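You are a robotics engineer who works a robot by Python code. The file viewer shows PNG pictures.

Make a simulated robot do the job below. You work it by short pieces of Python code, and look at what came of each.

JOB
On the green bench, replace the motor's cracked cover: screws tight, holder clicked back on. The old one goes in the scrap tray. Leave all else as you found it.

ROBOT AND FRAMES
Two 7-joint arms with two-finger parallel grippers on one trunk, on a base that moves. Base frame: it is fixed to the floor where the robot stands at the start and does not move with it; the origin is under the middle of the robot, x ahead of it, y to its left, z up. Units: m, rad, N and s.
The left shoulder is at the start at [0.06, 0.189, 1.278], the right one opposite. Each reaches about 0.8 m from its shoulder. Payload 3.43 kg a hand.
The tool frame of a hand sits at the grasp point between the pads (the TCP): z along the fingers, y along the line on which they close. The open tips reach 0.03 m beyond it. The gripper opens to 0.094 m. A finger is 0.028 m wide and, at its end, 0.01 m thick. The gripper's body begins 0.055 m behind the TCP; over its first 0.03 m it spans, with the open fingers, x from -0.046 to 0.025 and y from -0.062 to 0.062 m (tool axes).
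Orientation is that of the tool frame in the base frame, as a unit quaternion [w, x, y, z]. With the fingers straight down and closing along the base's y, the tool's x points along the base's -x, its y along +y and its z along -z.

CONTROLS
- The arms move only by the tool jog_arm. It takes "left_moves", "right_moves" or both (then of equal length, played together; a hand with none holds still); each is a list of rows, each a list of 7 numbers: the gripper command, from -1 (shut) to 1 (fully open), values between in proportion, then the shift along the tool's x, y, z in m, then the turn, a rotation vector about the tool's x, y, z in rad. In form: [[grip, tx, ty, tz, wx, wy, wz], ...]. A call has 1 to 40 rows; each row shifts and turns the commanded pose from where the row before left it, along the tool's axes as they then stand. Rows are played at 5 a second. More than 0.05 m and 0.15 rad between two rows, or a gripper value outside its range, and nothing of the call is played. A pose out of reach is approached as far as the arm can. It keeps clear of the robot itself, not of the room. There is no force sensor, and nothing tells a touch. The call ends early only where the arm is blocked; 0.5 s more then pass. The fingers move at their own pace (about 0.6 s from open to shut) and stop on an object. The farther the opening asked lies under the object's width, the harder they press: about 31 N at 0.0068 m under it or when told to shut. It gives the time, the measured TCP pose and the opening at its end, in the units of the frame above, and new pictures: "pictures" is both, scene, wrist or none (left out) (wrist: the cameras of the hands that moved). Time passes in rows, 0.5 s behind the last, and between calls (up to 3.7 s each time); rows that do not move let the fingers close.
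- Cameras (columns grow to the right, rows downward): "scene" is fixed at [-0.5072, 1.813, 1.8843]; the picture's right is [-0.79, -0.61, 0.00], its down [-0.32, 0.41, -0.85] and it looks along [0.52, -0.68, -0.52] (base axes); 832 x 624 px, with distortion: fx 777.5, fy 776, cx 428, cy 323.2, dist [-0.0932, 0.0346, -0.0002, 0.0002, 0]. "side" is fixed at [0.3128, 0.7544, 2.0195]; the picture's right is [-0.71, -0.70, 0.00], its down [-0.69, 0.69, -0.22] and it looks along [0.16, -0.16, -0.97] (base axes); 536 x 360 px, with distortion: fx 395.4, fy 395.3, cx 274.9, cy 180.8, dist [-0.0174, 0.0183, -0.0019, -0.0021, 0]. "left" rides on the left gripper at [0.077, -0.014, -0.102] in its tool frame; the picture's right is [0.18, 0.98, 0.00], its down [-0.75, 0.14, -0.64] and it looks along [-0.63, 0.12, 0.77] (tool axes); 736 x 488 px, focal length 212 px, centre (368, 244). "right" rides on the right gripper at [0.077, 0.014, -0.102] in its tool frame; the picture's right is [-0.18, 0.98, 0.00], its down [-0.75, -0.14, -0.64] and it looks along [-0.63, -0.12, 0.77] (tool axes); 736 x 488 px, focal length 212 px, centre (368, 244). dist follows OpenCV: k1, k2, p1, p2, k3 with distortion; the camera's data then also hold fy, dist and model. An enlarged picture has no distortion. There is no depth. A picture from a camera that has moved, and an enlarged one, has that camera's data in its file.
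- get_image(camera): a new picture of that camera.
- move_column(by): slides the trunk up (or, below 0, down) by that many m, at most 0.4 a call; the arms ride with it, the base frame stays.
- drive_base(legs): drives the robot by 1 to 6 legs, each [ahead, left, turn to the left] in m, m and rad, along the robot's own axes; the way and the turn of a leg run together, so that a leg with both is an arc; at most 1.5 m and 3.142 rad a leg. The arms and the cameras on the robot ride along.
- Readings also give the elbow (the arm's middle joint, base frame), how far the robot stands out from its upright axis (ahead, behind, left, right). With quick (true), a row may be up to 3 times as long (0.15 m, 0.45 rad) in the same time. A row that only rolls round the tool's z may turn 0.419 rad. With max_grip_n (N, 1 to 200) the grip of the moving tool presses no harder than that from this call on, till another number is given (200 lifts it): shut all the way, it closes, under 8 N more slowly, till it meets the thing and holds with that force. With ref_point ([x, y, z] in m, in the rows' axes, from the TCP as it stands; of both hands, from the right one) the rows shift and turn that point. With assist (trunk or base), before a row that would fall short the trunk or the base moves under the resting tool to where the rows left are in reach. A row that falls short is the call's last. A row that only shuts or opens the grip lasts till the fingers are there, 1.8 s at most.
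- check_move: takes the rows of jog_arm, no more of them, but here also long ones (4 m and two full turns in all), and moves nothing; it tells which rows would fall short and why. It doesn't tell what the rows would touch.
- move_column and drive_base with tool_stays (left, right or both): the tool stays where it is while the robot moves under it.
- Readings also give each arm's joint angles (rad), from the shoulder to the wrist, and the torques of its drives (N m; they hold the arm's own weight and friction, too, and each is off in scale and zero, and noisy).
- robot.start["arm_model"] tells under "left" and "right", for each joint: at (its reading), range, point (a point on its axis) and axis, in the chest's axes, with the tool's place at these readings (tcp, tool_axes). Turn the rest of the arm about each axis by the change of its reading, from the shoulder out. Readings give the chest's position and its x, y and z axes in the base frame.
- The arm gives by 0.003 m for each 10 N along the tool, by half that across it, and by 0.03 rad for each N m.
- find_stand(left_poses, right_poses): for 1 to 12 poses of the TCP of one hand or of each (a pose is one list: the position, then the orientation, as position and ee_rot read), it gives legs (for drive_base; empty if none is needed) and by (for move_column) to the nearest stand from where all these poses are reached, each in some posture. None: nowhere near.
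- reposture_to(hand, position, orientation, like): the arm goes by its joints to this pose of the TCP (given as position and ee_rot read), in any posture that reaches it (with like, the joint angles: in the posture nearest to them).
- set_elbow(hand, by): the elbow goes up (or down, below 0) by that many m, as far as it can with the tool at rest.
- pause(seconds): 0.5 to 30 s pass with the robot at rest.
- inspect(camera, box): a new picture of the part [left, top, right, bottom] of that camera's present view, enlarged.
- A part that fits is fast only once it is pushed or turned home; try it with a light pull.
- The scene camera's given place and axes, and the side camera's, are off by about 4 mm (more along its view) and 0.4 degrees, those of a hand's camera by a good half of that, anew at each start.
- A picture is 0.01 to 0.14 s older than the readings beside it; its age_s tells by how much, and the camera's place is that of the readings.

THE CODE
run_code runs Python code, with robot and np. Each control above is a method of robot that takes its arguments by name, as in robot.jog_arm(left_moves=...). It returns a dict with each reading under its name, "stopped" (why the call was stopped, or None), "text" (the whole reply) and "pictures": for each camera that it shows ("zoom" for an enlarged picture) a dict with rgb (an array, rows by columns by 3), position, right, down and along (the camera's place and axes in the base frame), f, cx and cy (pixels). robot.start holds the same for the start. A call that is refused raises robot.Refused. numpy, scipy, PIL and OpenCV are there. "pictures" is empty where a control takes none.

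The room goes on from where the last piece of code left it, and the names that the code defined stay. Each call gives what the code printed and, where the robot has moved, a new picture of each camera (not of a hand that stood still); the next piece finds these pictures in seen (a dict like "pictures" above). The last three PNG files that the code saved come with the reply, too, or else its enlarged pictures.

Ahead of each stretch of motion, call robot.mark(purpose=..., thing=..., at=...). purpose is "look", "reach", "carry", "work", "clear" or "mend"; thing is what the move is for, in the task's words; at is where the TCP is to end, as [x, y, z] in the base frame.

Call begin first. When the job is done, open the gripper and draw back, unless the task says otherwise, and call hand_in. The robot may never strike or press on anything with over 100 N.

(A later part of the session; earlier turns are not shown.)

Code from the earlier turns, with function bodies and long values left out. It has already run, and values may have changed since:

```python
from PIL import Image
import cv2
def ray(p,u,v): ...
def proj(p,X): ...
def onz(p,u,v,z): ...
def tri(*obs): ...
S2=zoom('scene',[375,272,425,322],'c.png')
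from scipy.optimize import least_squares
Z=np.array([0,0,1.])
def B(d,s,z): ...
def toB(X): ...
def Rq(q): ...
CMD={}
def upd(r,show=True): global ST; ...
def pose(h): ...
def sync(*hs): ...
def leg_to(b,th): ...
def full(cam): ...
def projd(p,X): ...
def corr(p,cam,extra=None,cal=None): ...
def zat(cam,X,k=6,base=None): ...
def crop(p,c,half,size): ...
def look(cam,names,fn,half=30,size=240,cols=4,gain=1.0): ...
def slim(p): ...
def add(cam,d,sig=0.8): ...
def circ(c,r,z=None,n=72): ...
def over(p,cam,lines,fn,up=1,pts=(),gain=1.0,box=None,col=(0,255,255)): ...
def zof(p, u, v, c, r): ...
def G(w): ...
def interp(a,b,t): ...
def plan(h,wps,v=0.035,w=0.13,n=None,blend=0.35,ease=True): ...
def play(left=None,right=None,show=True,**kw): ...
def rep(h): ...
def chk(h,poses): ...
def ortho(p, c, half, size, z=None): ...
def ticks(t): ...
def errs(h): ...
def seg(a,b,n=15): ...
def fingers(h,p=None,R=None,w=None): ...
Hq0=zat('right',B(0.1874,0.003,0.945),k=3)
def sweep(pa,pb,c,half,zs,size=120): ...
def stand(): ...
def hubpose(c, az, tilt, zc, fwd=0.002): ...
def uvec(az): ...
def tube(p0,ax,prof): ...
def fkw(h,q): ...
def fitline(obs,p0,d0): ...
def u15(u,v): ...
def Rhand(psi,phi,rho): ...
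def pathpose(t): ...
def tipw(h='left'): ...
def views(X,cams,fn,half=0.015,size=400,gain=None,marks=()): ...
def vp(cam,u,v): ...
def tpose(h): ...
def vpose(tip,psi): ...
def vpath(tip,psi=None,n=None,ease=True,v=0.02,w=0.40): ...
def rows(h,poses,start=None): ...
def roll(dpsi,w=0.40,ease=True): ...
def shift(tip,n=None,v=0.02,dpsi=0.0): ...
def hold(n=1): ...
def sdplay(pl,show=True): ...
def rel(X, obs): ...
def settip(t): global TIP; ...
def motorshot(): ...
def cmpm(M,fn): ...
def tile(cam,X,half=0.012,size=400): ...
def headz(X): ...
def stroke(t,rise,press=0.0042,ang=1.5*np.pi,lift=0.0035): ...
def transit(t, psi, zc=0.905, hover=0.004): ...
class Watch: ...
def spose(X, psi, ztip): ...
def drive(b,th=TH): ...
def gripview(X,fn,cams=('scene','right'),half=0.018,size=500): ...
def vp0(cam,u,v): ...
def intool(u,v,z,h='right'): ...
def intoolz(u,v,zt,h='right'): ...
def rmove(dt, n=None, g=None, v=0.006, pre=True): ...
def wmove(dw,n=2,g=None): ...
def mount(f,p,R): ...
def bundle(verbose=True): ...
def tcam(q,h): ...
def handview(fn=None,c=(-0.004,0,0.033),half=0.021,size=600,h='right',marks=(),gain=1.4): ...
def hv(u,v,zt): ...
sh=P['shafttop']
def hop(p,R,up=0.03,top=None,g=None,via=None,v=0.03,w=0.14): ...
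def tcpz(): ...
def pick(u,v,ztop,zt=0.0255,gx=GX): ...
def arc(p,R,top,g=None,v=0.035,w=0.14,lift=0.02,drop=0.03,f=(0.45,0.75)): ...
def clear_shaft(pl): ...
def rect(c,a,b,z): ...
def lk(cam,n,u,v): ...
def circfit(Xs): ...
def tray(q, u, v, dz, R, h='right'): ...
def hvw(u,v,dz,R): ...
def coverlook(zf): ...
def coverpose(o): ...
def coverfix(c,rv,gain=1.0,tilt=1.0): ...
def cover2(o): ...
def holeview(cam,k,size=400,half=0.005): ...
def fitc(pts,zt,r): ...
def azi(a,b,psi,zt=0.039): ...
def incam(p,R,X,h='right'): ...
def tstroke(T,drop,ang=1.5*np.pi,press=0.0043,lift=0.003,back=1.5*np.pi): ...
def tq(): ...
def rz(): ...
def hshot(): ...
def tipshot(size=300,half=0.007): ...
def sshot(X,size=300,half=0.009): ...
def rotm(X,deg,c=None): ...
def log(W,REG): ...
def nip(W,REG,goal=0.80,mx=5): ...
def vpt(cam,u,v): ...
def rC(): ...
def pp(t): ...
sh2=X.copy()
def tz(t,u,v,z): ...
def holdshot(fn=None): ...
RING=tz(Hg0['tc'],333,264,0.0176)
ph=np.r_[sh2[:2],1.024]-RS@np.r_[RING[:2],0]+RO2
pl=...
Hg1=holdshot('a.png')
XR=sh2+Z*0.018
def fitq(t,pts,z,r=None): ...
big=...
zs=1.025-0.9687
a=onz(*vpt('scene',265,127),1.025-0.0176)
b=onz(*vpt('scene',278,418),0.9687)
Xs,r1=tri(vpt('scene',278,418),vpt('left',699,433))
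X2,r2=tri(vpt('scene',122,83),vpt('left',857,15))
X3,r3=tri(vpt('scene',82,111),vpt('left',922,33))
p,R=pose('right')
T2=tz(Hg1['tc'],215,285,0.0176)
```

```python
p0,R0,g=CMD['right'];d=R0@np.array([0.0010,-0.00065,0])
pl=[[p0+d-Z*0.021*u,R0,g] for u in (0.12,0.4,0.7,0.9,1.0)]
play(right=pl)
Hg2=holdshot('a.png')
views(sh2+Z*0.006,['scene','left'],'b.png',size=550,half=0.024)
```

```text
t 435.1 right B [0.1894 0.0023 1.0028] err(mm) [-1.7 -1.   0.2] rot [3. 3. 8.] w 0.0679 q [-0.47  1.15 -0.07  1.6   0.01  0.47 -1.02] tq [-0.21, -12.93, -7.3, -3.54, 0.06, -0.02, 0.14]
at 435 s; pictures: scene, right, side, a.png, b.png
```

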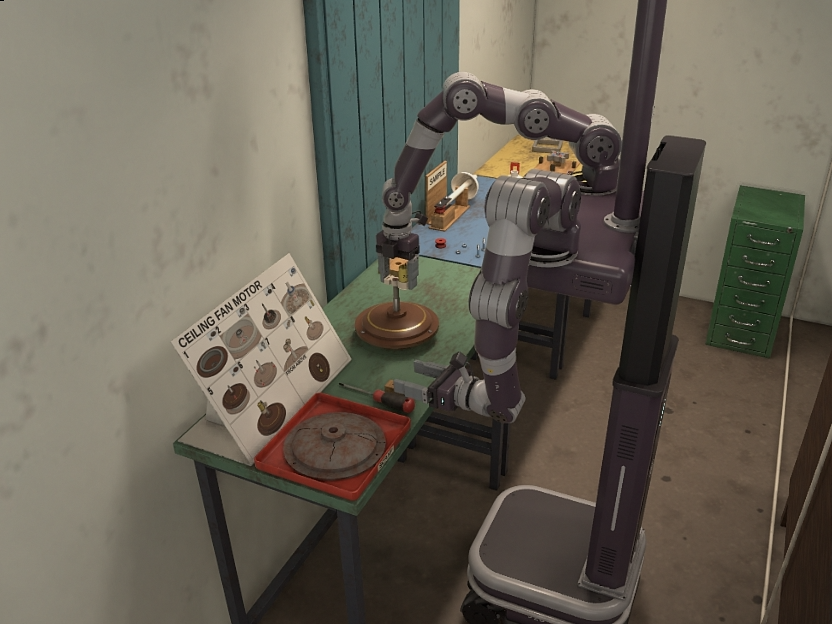

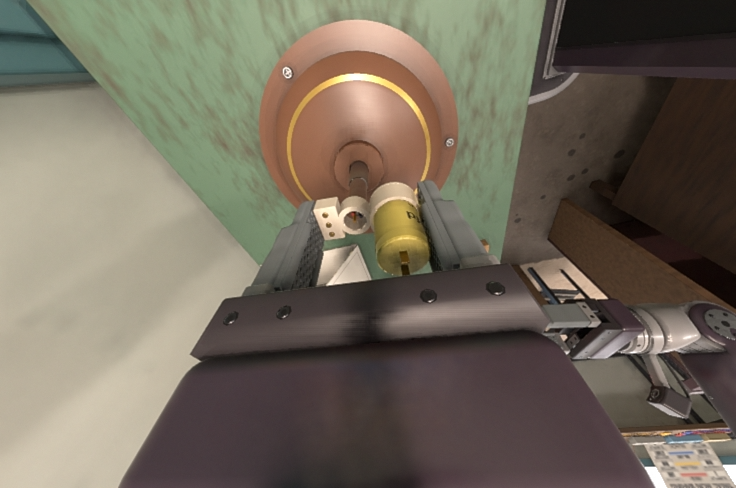

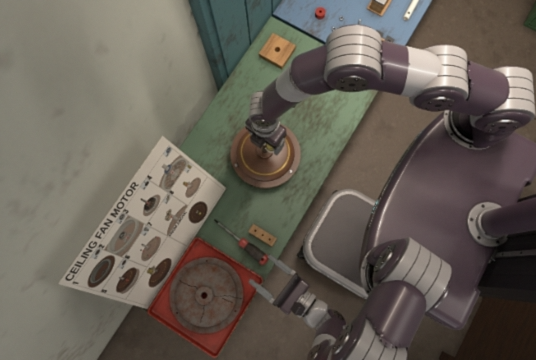

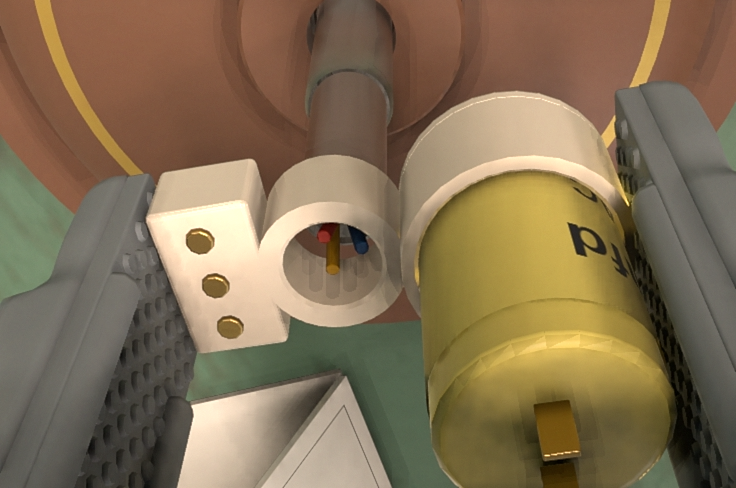

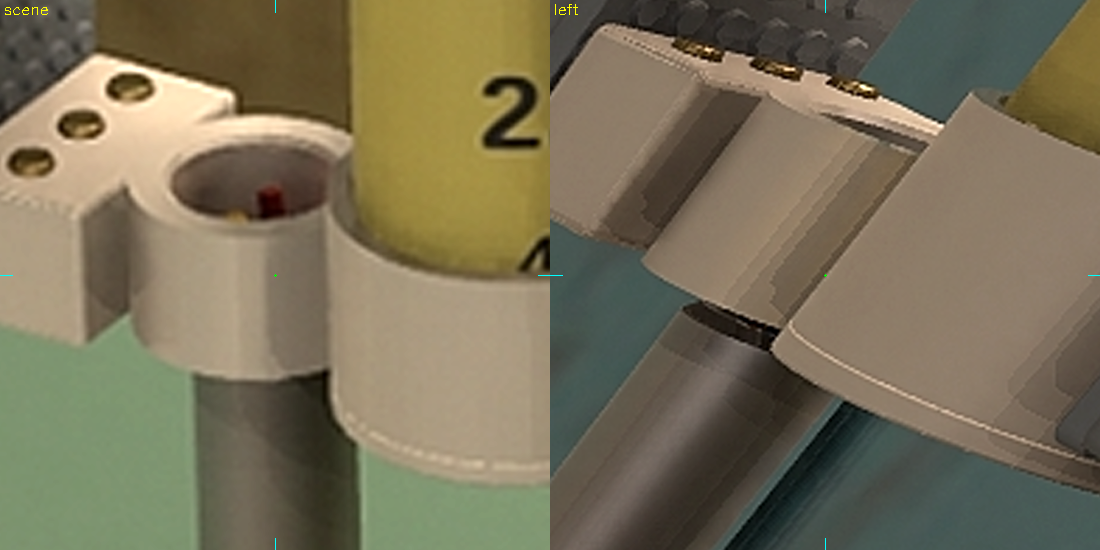

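```python
def axisfit(obs,r,x0,free=False):
    rays=[ray(*o) for o in obs]
    def f(c):
        out=[]
        for o,d in rays:
            n=np.array([-d[1],d[0]]);n/=np.linalg.norm(n);out.append(abs((c[:2]-o[:2])@n)-(c[2] if free else r))
        return out
    s=least_squares(f,np.r_[x0[:2],r],x_scale=0.001);print(toB(np.r_[s.x[:2],0]),round(s.x[2]*1000,2),np.round(s.fun*1000,2));return np.r_[s.x[:2],0]
S_=axisfit([vpt('scene',194,400),vpt('scene',197,540),vpt('scene',359,490),vpt('scene',359,540),vpt('left',683,312),vpt('left',560,470),vpt('left',835,400),vpt('left',725,545)],0.0072,sh2,True)
R_=axisfit([vpt('scene',131,310),vpt('scene',130,200),vpt('left',645,260),vpt('left',705,178)],0.0107,sh2)
X2,r2=tri(vpt('scene',81,124),vpt('left',777,67));print(toB(X2),r2)
Rr=CMD['right'][1];Rg=X2+Rr@(RING-T2);print('ring by terminal',toB(Rg))
print('shaft-ring in tool',Rr.T@(S_-R_)*1000,Rr.T@(S_-Rg)*1000)
t=Hg2['tc']
for (u,v) in [(309,150),(386,150),(311,100),(387,100)]:
    o,d=ray(t,u,v);n=np.array([-d[1],d[0]]);n/=np.linalg.norm(n);print(np.round(n,2),round(((RING[:2]-o[:2])@n)*1000,2))
```

```text
[0.1986 0.0009 0.    ] 7.19 [-0.14 -0.   -0.02 -0.14 -0.01  0.15 -0.14  0.29]
[0.1995 0.0023 0.    ] 10.7 [ 0.12 -0.12 -0.05  0.05]
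[0.2159 0.0019 0.9859] [0.0003, 0.0003]
ring by terminal [0.1978 0.0032 0.9859]
shaft-ring in tool [1.4575 0.8105 0.    ] [  2.2115  -0.9914 985.9097]
[ 0.36 -0.93] -5.81
[ 0.2  -0.98] 7.67
[ 0.37 -0.93] -6.75
[ 0.2  -0.98] 7.78
at 435 s; pictures: none, as the robot has not moved
```

```python
p0,R0,g=CMD['right'];d=R0@np.array([0.0011,0.0011,0])
pl=[[p0+d-Z*z,R0,g] for z in (0.0,0.002,0.005,0.008)]
M0=motorshot()
play(right=pl)
Hg3=holdshot('a.png')
views(sh2+Z*0.002,['scene','left'],'b.png',size=550,half=0.024)
```

```text
t 436.2 right B [0.187  0.0022 0.9948] err(mm) [-2.9 -0.1  0.2] rot [3. 3. 8.] w 0.0679 q [-0.47  1.17 -0.06  1.59  0.01  0.45 -1.02] tq [-0.1, -13.19, -7.23, -3.39, 0.09, 0.02, 0.19]
at 436 s; pictures: scene, right, side, a.png, b.png
```

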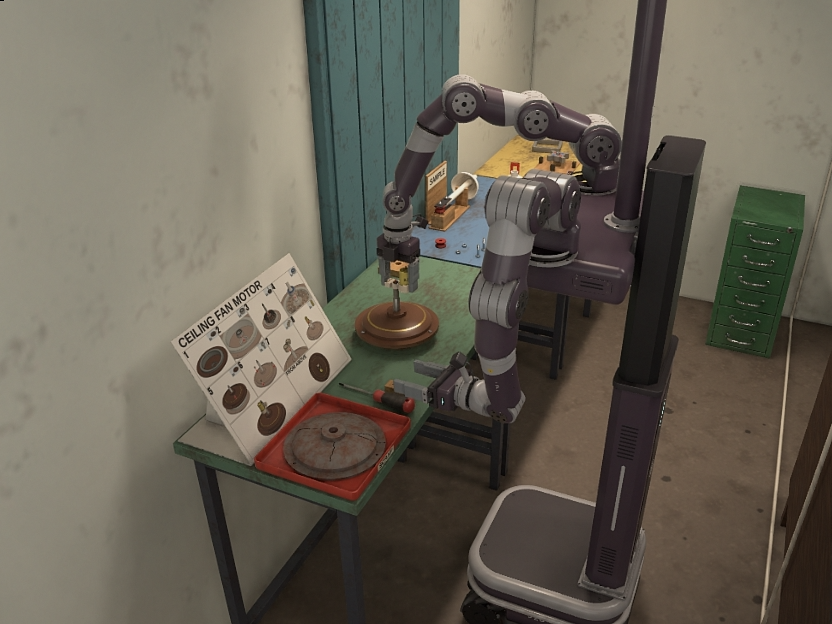

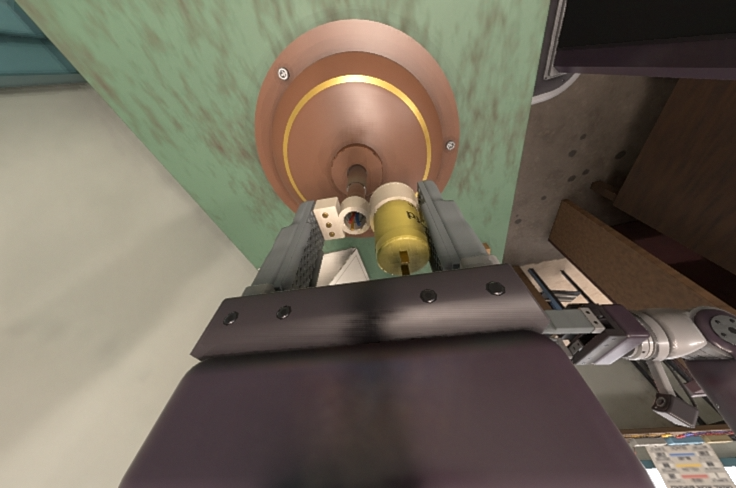

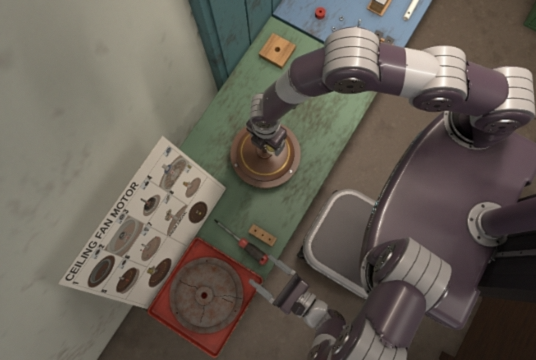

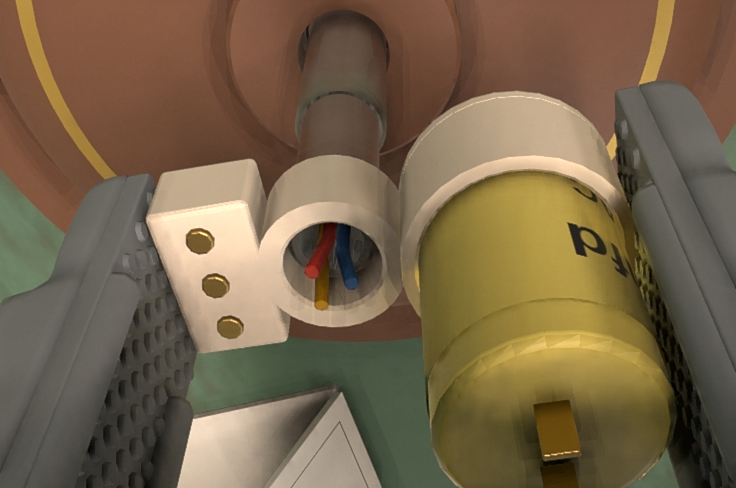

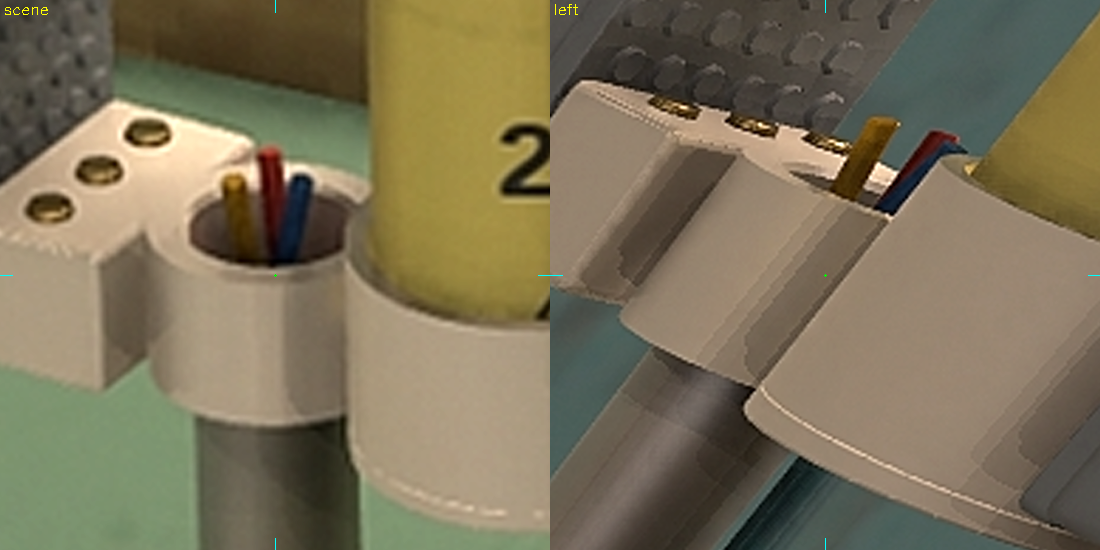

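```python
p0,R0,g=CMD['right']
robot.mark(purpose='work',thing='press the holder home on the shaft',at=[float(x) for x in p0-Z*0.032])
pl=[[p0-Z*z,R0,g] for z in (0.004,0.011,0.018,0.024,0.0275)]
play(right=pl)
Hg4=holdshot('a.png')
XS=np.r_[sh2[:2],0.945]
views(XS,['scene','left'],'b.png',size=550,half=0.03)
X2=onz(*vpt('scene',275,275),0.945)
```

```text
t 437.6 right B [0.1878 0.0027 0.9691] err(mm) [-2.2  0.4  2. ] rot [3. 3. 8.] w 0.0679 q [-0.47  1.23 -0.05  1.54  0.01  0.42 -1.02] tq [-0.51, -12.37, -7.33, -3.9, 0.16, -0.01, 0.2]
at 438 s; pictures: scene, right, side, a.png, b.png
```

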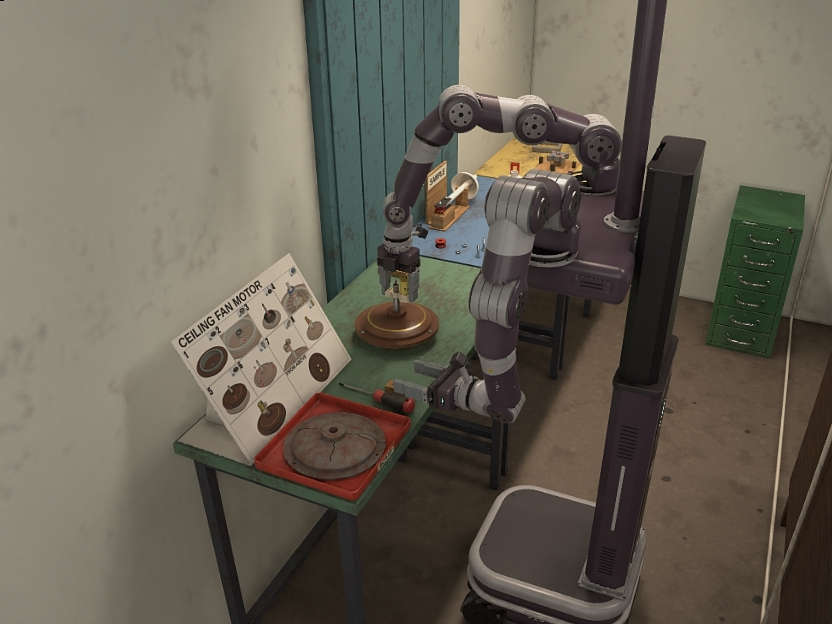

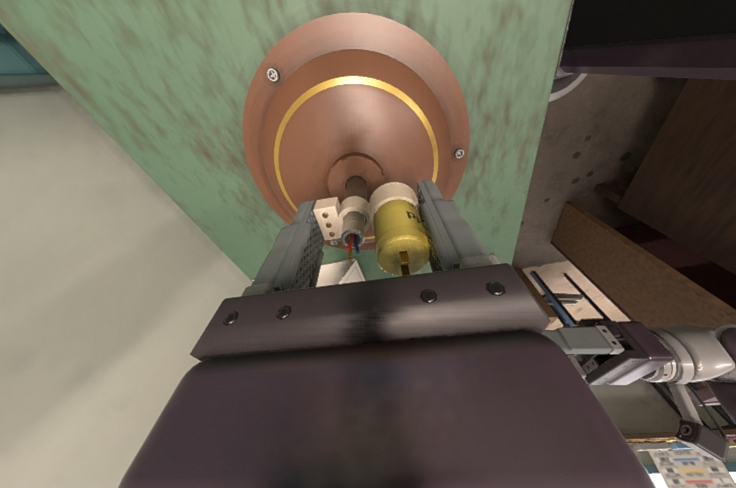

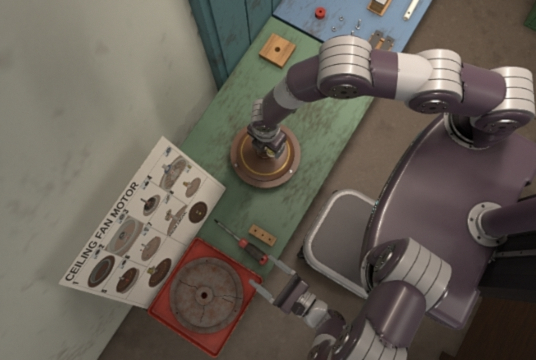

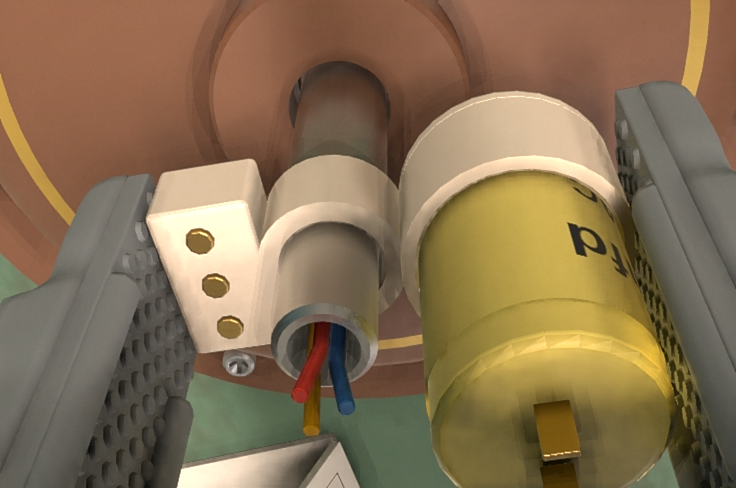

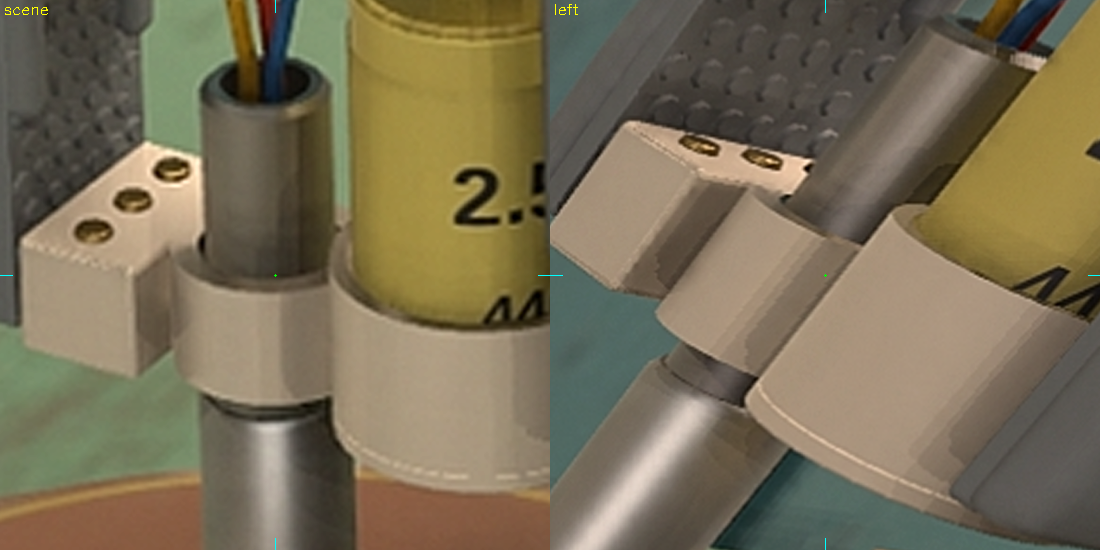

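```python
p0,R0,g=CMD['right'];pS=p0-Z*0.0045
pl=[[p0-Z*z,R0,g] for z in (0.003,0.0055,0.0075,0.0095)]
play(right=pl)
XG=np.r_[sh2[:2],0.936]
def gapshot(): return views(XG,['scene','left'],None,size=450,half=0.02)
g1=gapshot();Image.fromarray(g1).save('b.png');Hg5=holdshot('a.png')
```

```text
t 438.8 right B [0.1891 0.0022 0.9639] err(mm) [-0.9 -0.1  6.3] rot [3. 3. 8.] w 0.0679 q [-0.47  1.25 -0.05  1.52  0.02  0.43 -1.03] tq [-0.17, -8.22, -4.09, -2.59, 0.06, -0.35, 0.13]
at 439 s; pictures: scene, right, side, b.png, a.png
```

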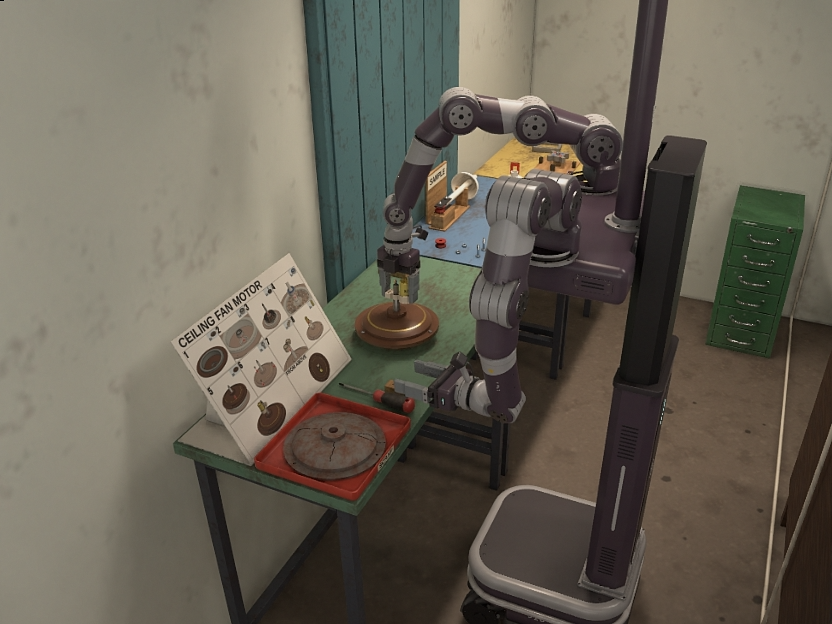

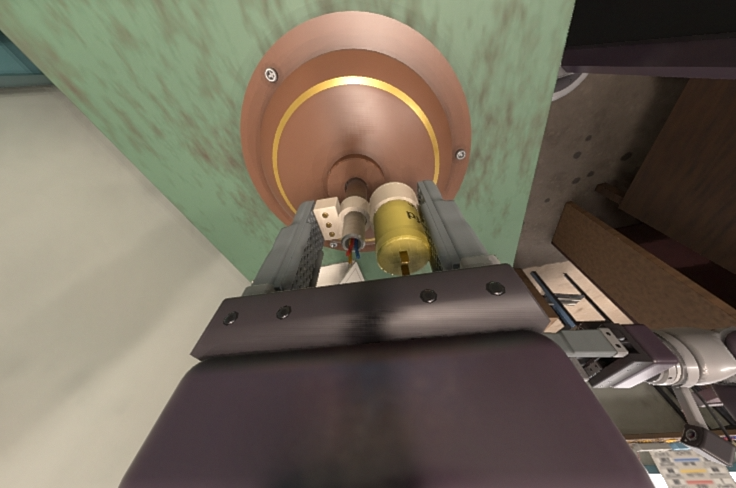

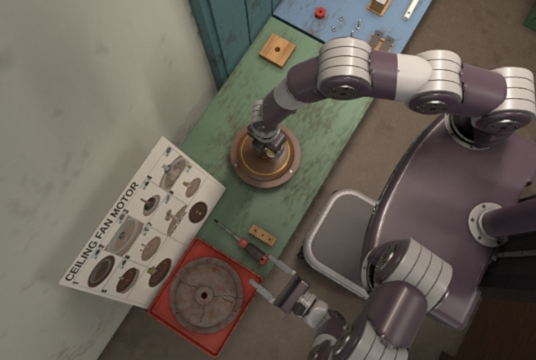

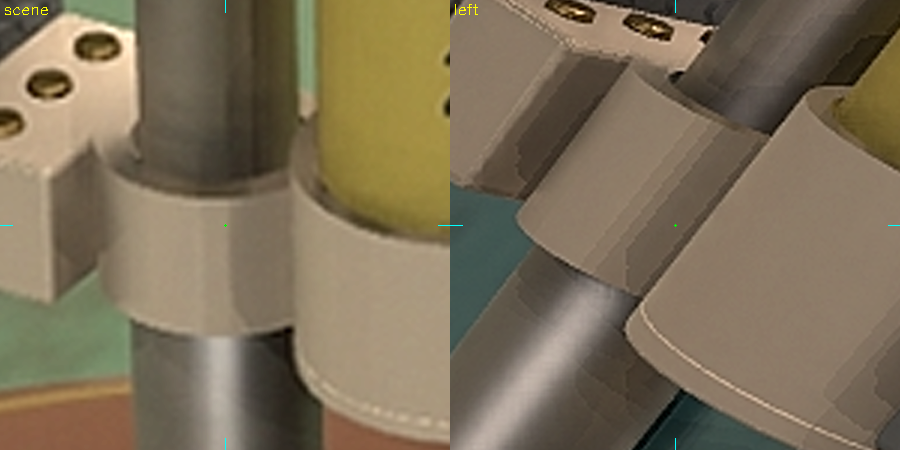

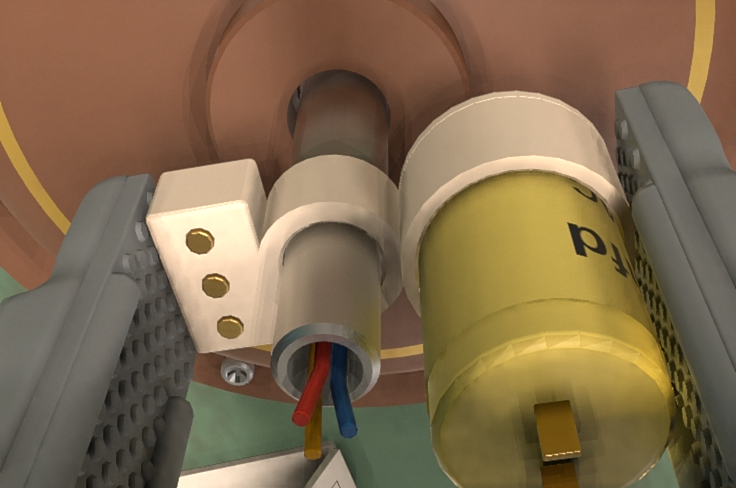

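```python
def crp(q,c,h=70,k=3.5):
    x,y=int(c[0]),int(c[1]);return cv2.resize(np.clip(q['rgb'][y-h:y+h,x-h:x+h]*1.4,0,255).astype(np.uint8),None,fx=k,fy=k,interpolation=cv2.INTER_CUBIC)
Image.fromarray(np.hstack([crp(Hq0,(423,302)),crp(Hg5,(326,366))])).save('a.png')
Image.fromarray(np.hstack([crp(Hq0,(480,222)),crp(Hg5,(215,285))])).save('c.png')
print(Hq0['f'],Hg5['f'])
X2,r2=tri(vpt('scene',48,84),vpt('left',647,26));print(toB(X2),r2)
for k in ['S1','S2','S3','S5','S6','S7','S8','Sb','Sx','Smot0','Sd']:
    q=globals()[k];print(k,q.get('t'),round(q['f']),np.round(proj(corr(q,'scene'),XG)))
```

```text
634.0 956.1
[0.2147 0.0012 0.9467] [0.0005, 0.0005]
S1 None 5722 [407. 192.]
S2 None 9720 [369. 301.]
S3 None 4967 [136. 400.]
S5 None 6447 [ 552. -511.]
S6 None 3457 [ 704. -366.]
S7 None 2184 [790. 146.]
S8 None 2989 [-375.  689.]
Sb None 1393 [160.  30.]
Sx 28.7 4634 [ 517. -286.]
Smot0 9.9 4645 [414. 236.]
Sd 17.0 5442 [ 580. -379.]
at 439 s; pictures: a.png, c.png
```

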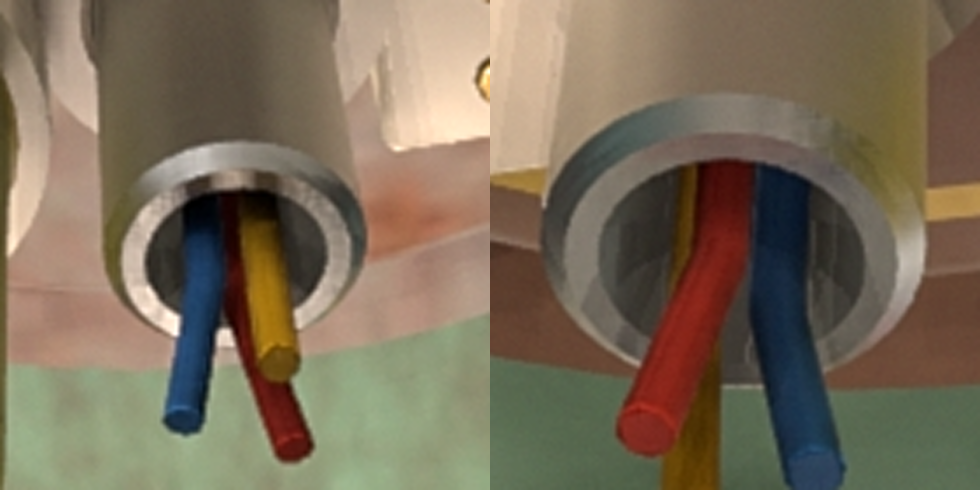

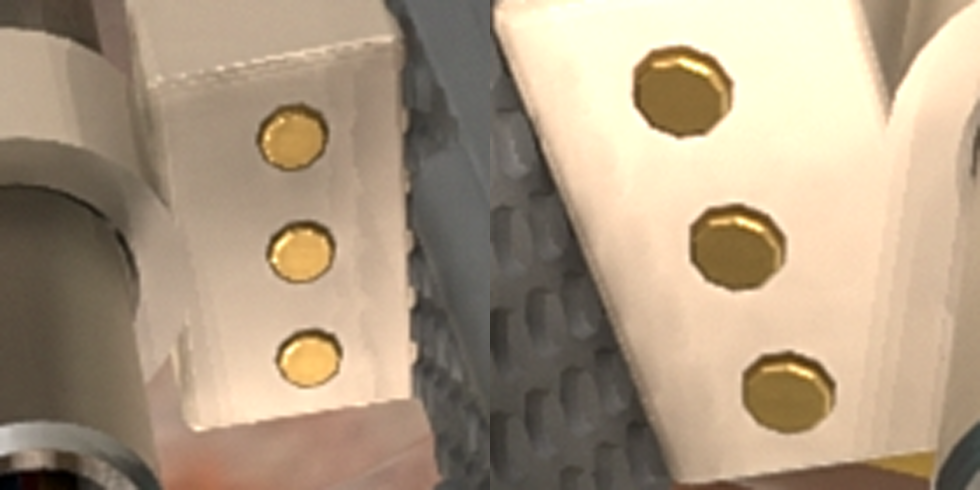

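```python
def shz(t,u,v,xy):
    o,d=ray(t,u,v);k=((xy-o[:2])@d[:2])/(d[:2]@d[:2]);X=o+d*k;return X
t0=tcam(Hq0,'right')
print('first',shz(t0,420.4,306.3,np.array([0.00032,0.00921]))*1000,'t2',tz(t0,480-70+301/3.5,222-70+252/3.5,0.0168)*1000)
print('now',shz(Hg5['tc'],324.9,370.9,RING[:2])*1000,'t2',tz(Hg5['tc'],215-70+247/3.5,285-70+248/3.5,0.0176)*1000)
def sidebyside(fn,old=S2):
    Xo=np.r_[sh[:2],0.95];Xn=np.r_[sh2[:2],0.95];out=[]
    qn=zat('scene',Xn,k=12)
    for q,X in ((old,Xo),(qn,Xn)):
        cq=corr(q,'scene');c=proj(cq,X);hp=0.03*q['f']/((X-cq['position'])@cq['along']);out.append(np.clip(crop(q,c,hp,600)*1.4,0,255).astype(np.uint8))
    im=np.hstack(out)
    for y in range(50,600,50): im[y,::6]=(0,255,255)
    Image.fromarray(im).save(fn)
sidebyside('a.png')
```

```text
first [ 0.2971  9.6083 -7.9482] t2 [-0.3163 27.4747 16.8   ]
now [ 0.0963 -8.9795 -6.8953] t2 [ -0.4125 -27.2597  17.6   ]
at 439 s; pictures: a.png
```

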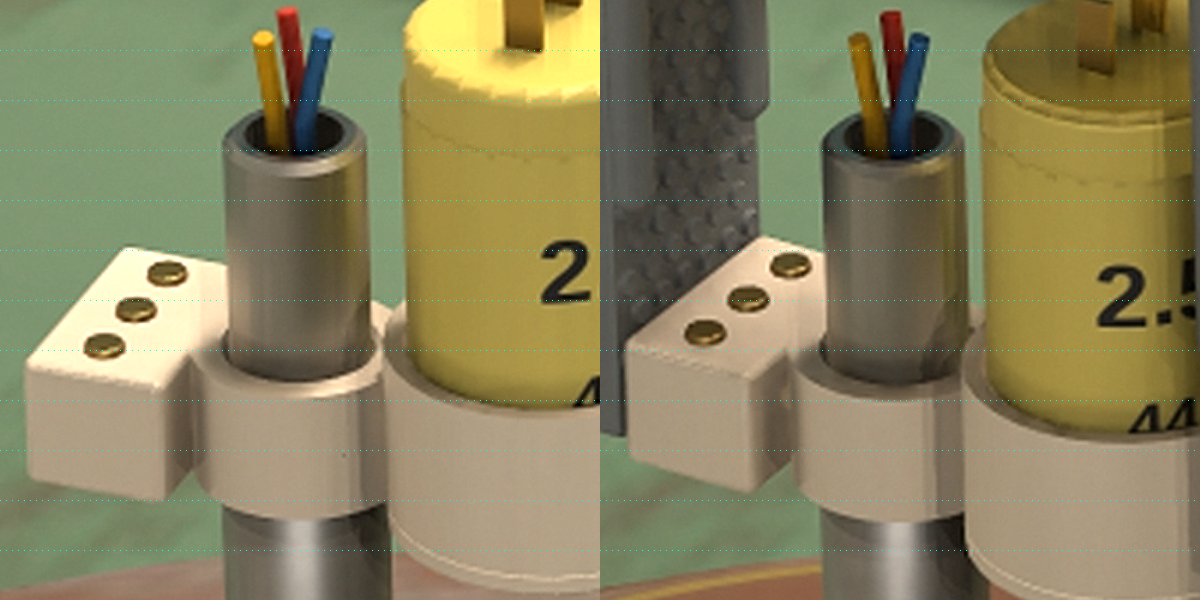

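```python
p1,R0,g=CMD['right']
play(right=[[p1-Z*z,R0,g] for z in (0.002,0.004,0.0055)])
Hg6=holdshot();sidebyside('a.png')
Image.fromarray(np.hstack([crp(Hg5,(326,366)),crp(Hg6,(326,366))])).save('b.png')
```

```text
t 439.5 right B [0.1892 0.0026 0.9635] err(mm) [-0.8  0.3 11.4] rot [ 7. -1.  6.] w 0.0679 q [-0.47  1.25 -0.05  1.51  0.01  0.42 -1.02] tq [-0.63, -4.57, -0.86, -1.11, -0.01, -0.4, 0.12]
at 440 s; pictures: scene, side, a.png, b.png
```

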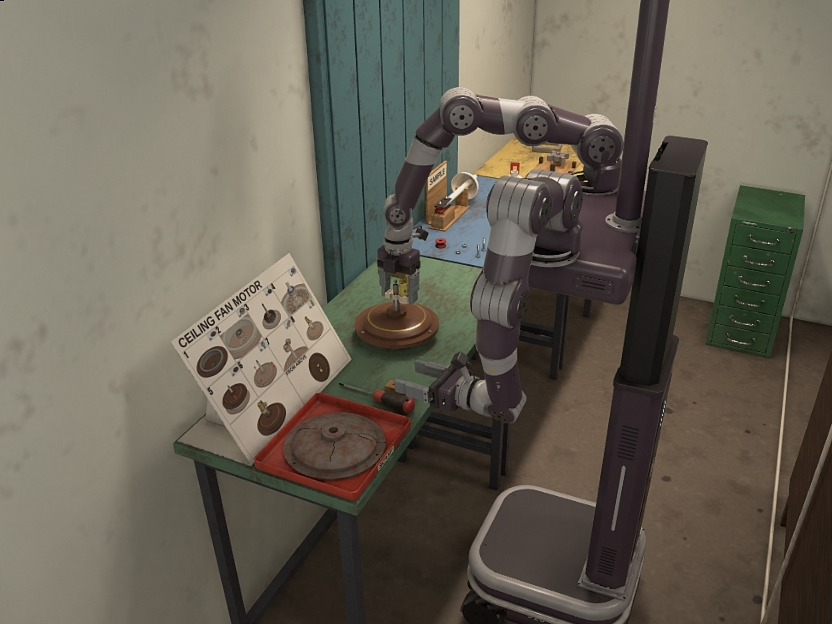

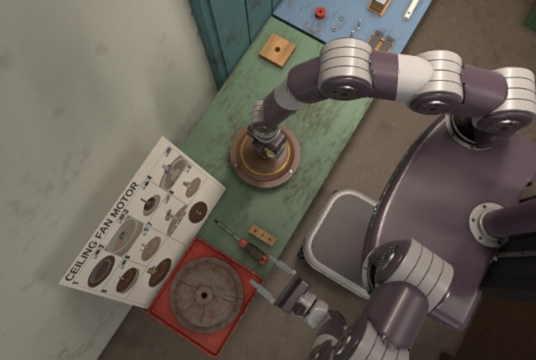

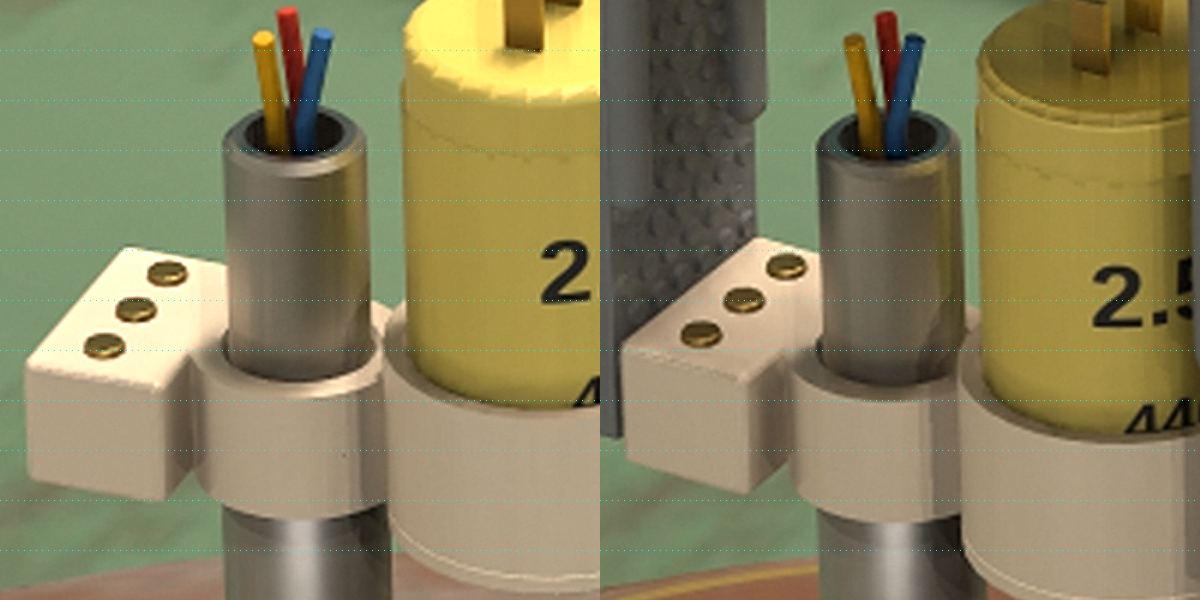

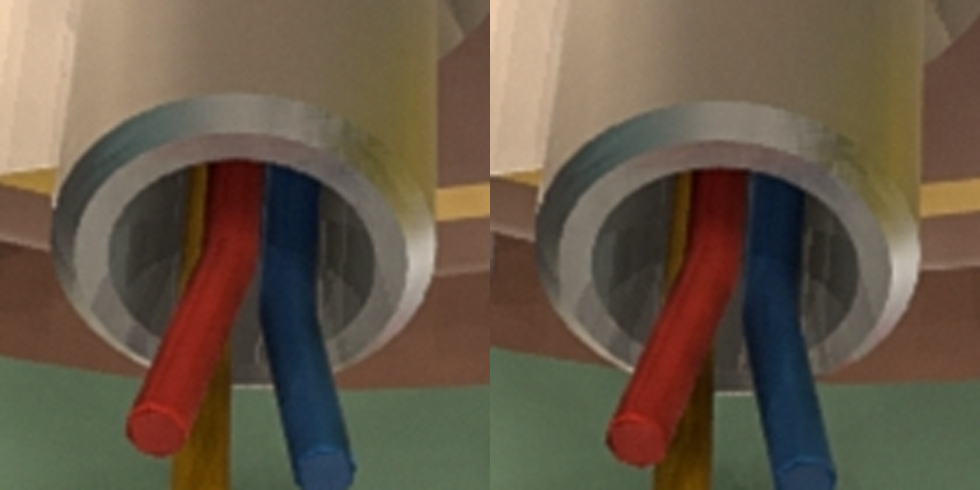

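```python
p1,R0,g=CMD['right'];print(toB(p1))
robot.mark(purpose='work',thing='light pull on the holder to test the click',at=[float(x) for x in p1+Z*0.0134])
play(right=[[p1+Z*z,R0,g] for z in (0.004,0.008,0.0112,0.0134)])
Hg7=holdshot();sidebyside('a.png')
Image.fromarray(np.hstack([crp(Hg6,(326,366)),crp(Hg7,(326,366))])).save('b.png')
```

```text
[0.19   0.0023 0.9521]
t 440.5 right B [0.1894 0.0019 0.9636] err(mm) [-0.5 -0.4 -1.9] rot [11.  4.  8.] w 0.0678 q [-0.47  1.24 -0.04  1.53  0.03  0.41 -1.04] tq [0.16, -14.52, -7.91, -3.06, -0.05, 0.38, 0.15]
at 441 s; pictures: scene, side, a.png, b.png
```

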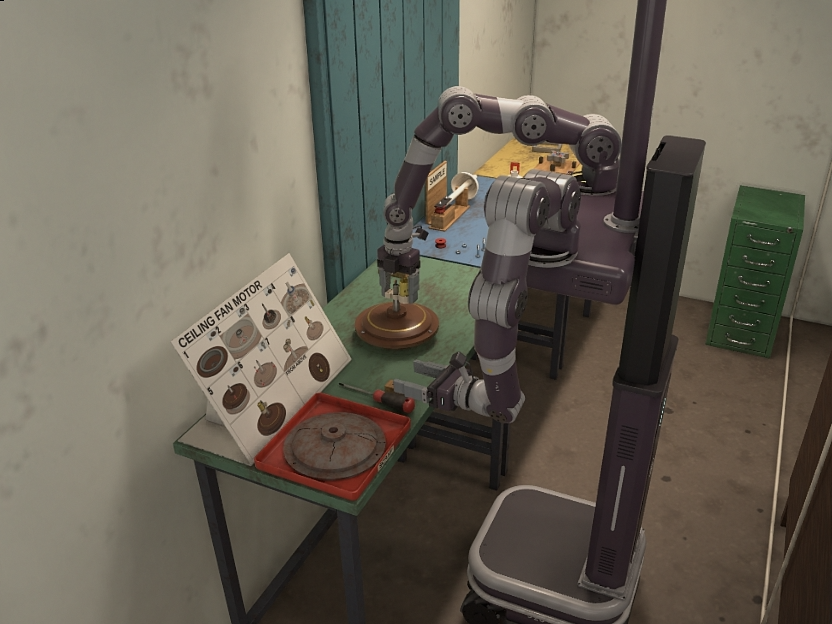

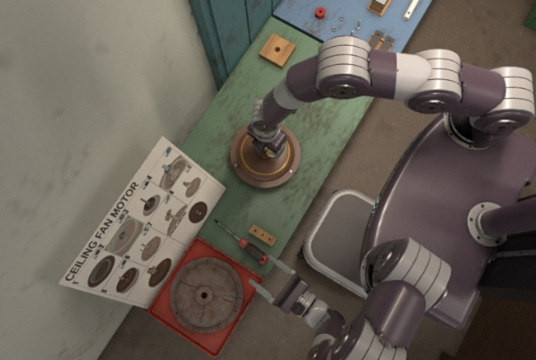

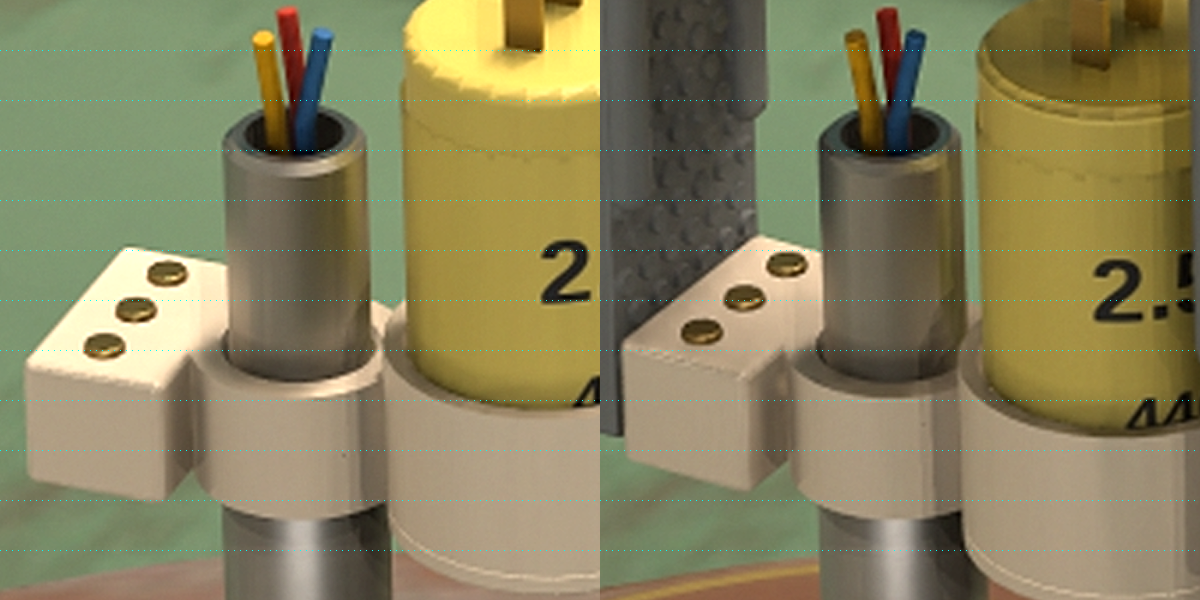

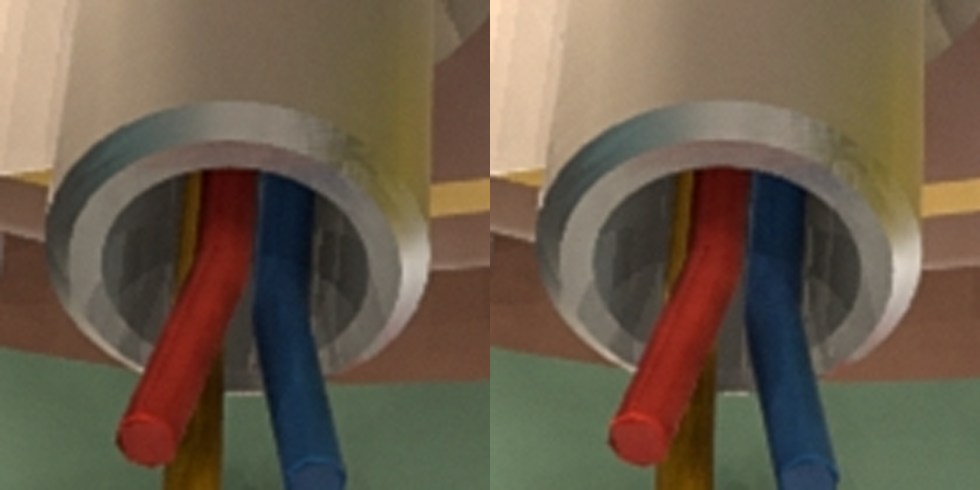

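```python
p1,R0,g=CMD['right'];pn=p1-Z*0.0025
pe=B(0.06,-0.17,1.08)
robot.mark(purpose='clear',thing='holder',at=[float(x) for x in pe])
pl=[[pn,R0,g],[pn,R0,G(0.088)]]
sv=list(CMD['right']);CMD['right']=list(pl[-1])
pl2=plan('right',[(pn+Z*0.11,None,None),(pe,None,1.0)],v=0.03,blend=0.3)
CMD['right']=sv
for a in pl2: print(toB(a[0]))
chk('right',pl+pl2)
```

```text
[0.19   0.0023 0.9722]
[0.19   0.0023 0.9918]
[0.19   0.0023 1.0199]
[0.1893 0.0014 1.0478]
[ 0.178  -0.0136  1.0671]
[ 0.1616 -0.0353  1.0738]
[ 0.1448 -0.0576  1.0754]
[ 0.1279 -0.0799  1.0763]
[ 0.1111 -0.1023  1.0772]
[ 0.0942 -0.1246  1.0782]
[ 0.0774 -0.147   1.0791]
[ 0.0656 -0.1626  1.0797]
[ 0.06 -0.17  1.08]
every row is in reach
at 441 s; pictures: scene, side
```

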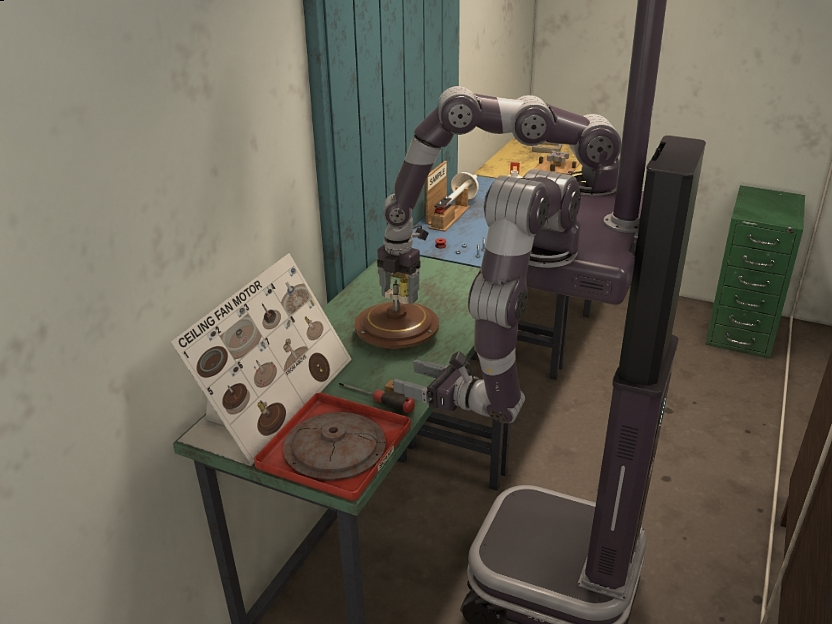

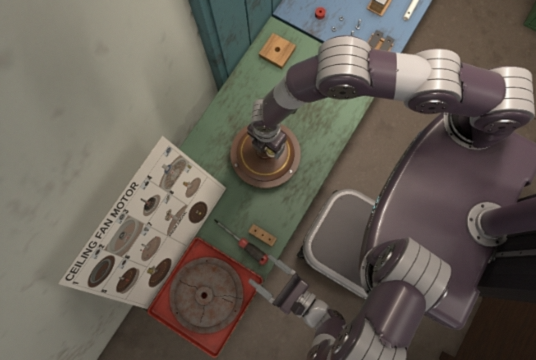

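```python
play(right=pl+pl2)
sidebyside('a.png')
q=zat('scene',B(0.17,0.1,0.87),k=2.6);Image.fromarray(np.clip(q['rgb']*1.35,0,255).astype(np.uint8)).save('b.png')
q=zat('side',B(0.19,0.15,0.85),k=1.6);Image.fromarray(np.clip(q['rgb']*1.2,0,255).astype(np.uint8)).save('c.png')
```

```text
t 444.1 right B [ 0.0576 -0.1722  1.0821] err(mm) [-2.4 -2.2  2.1] rot [1. 4. 8.] w 0.0918 q [-0.12  0.57  0.17  2.32  0.06  0.09 -1.42] tq [-0.42, -7.85, -5.12, -2.12, 0.1, 0.09, 0.11]
at 444 s; pictures: scene, right, side, a.png, b.png, c.png
```

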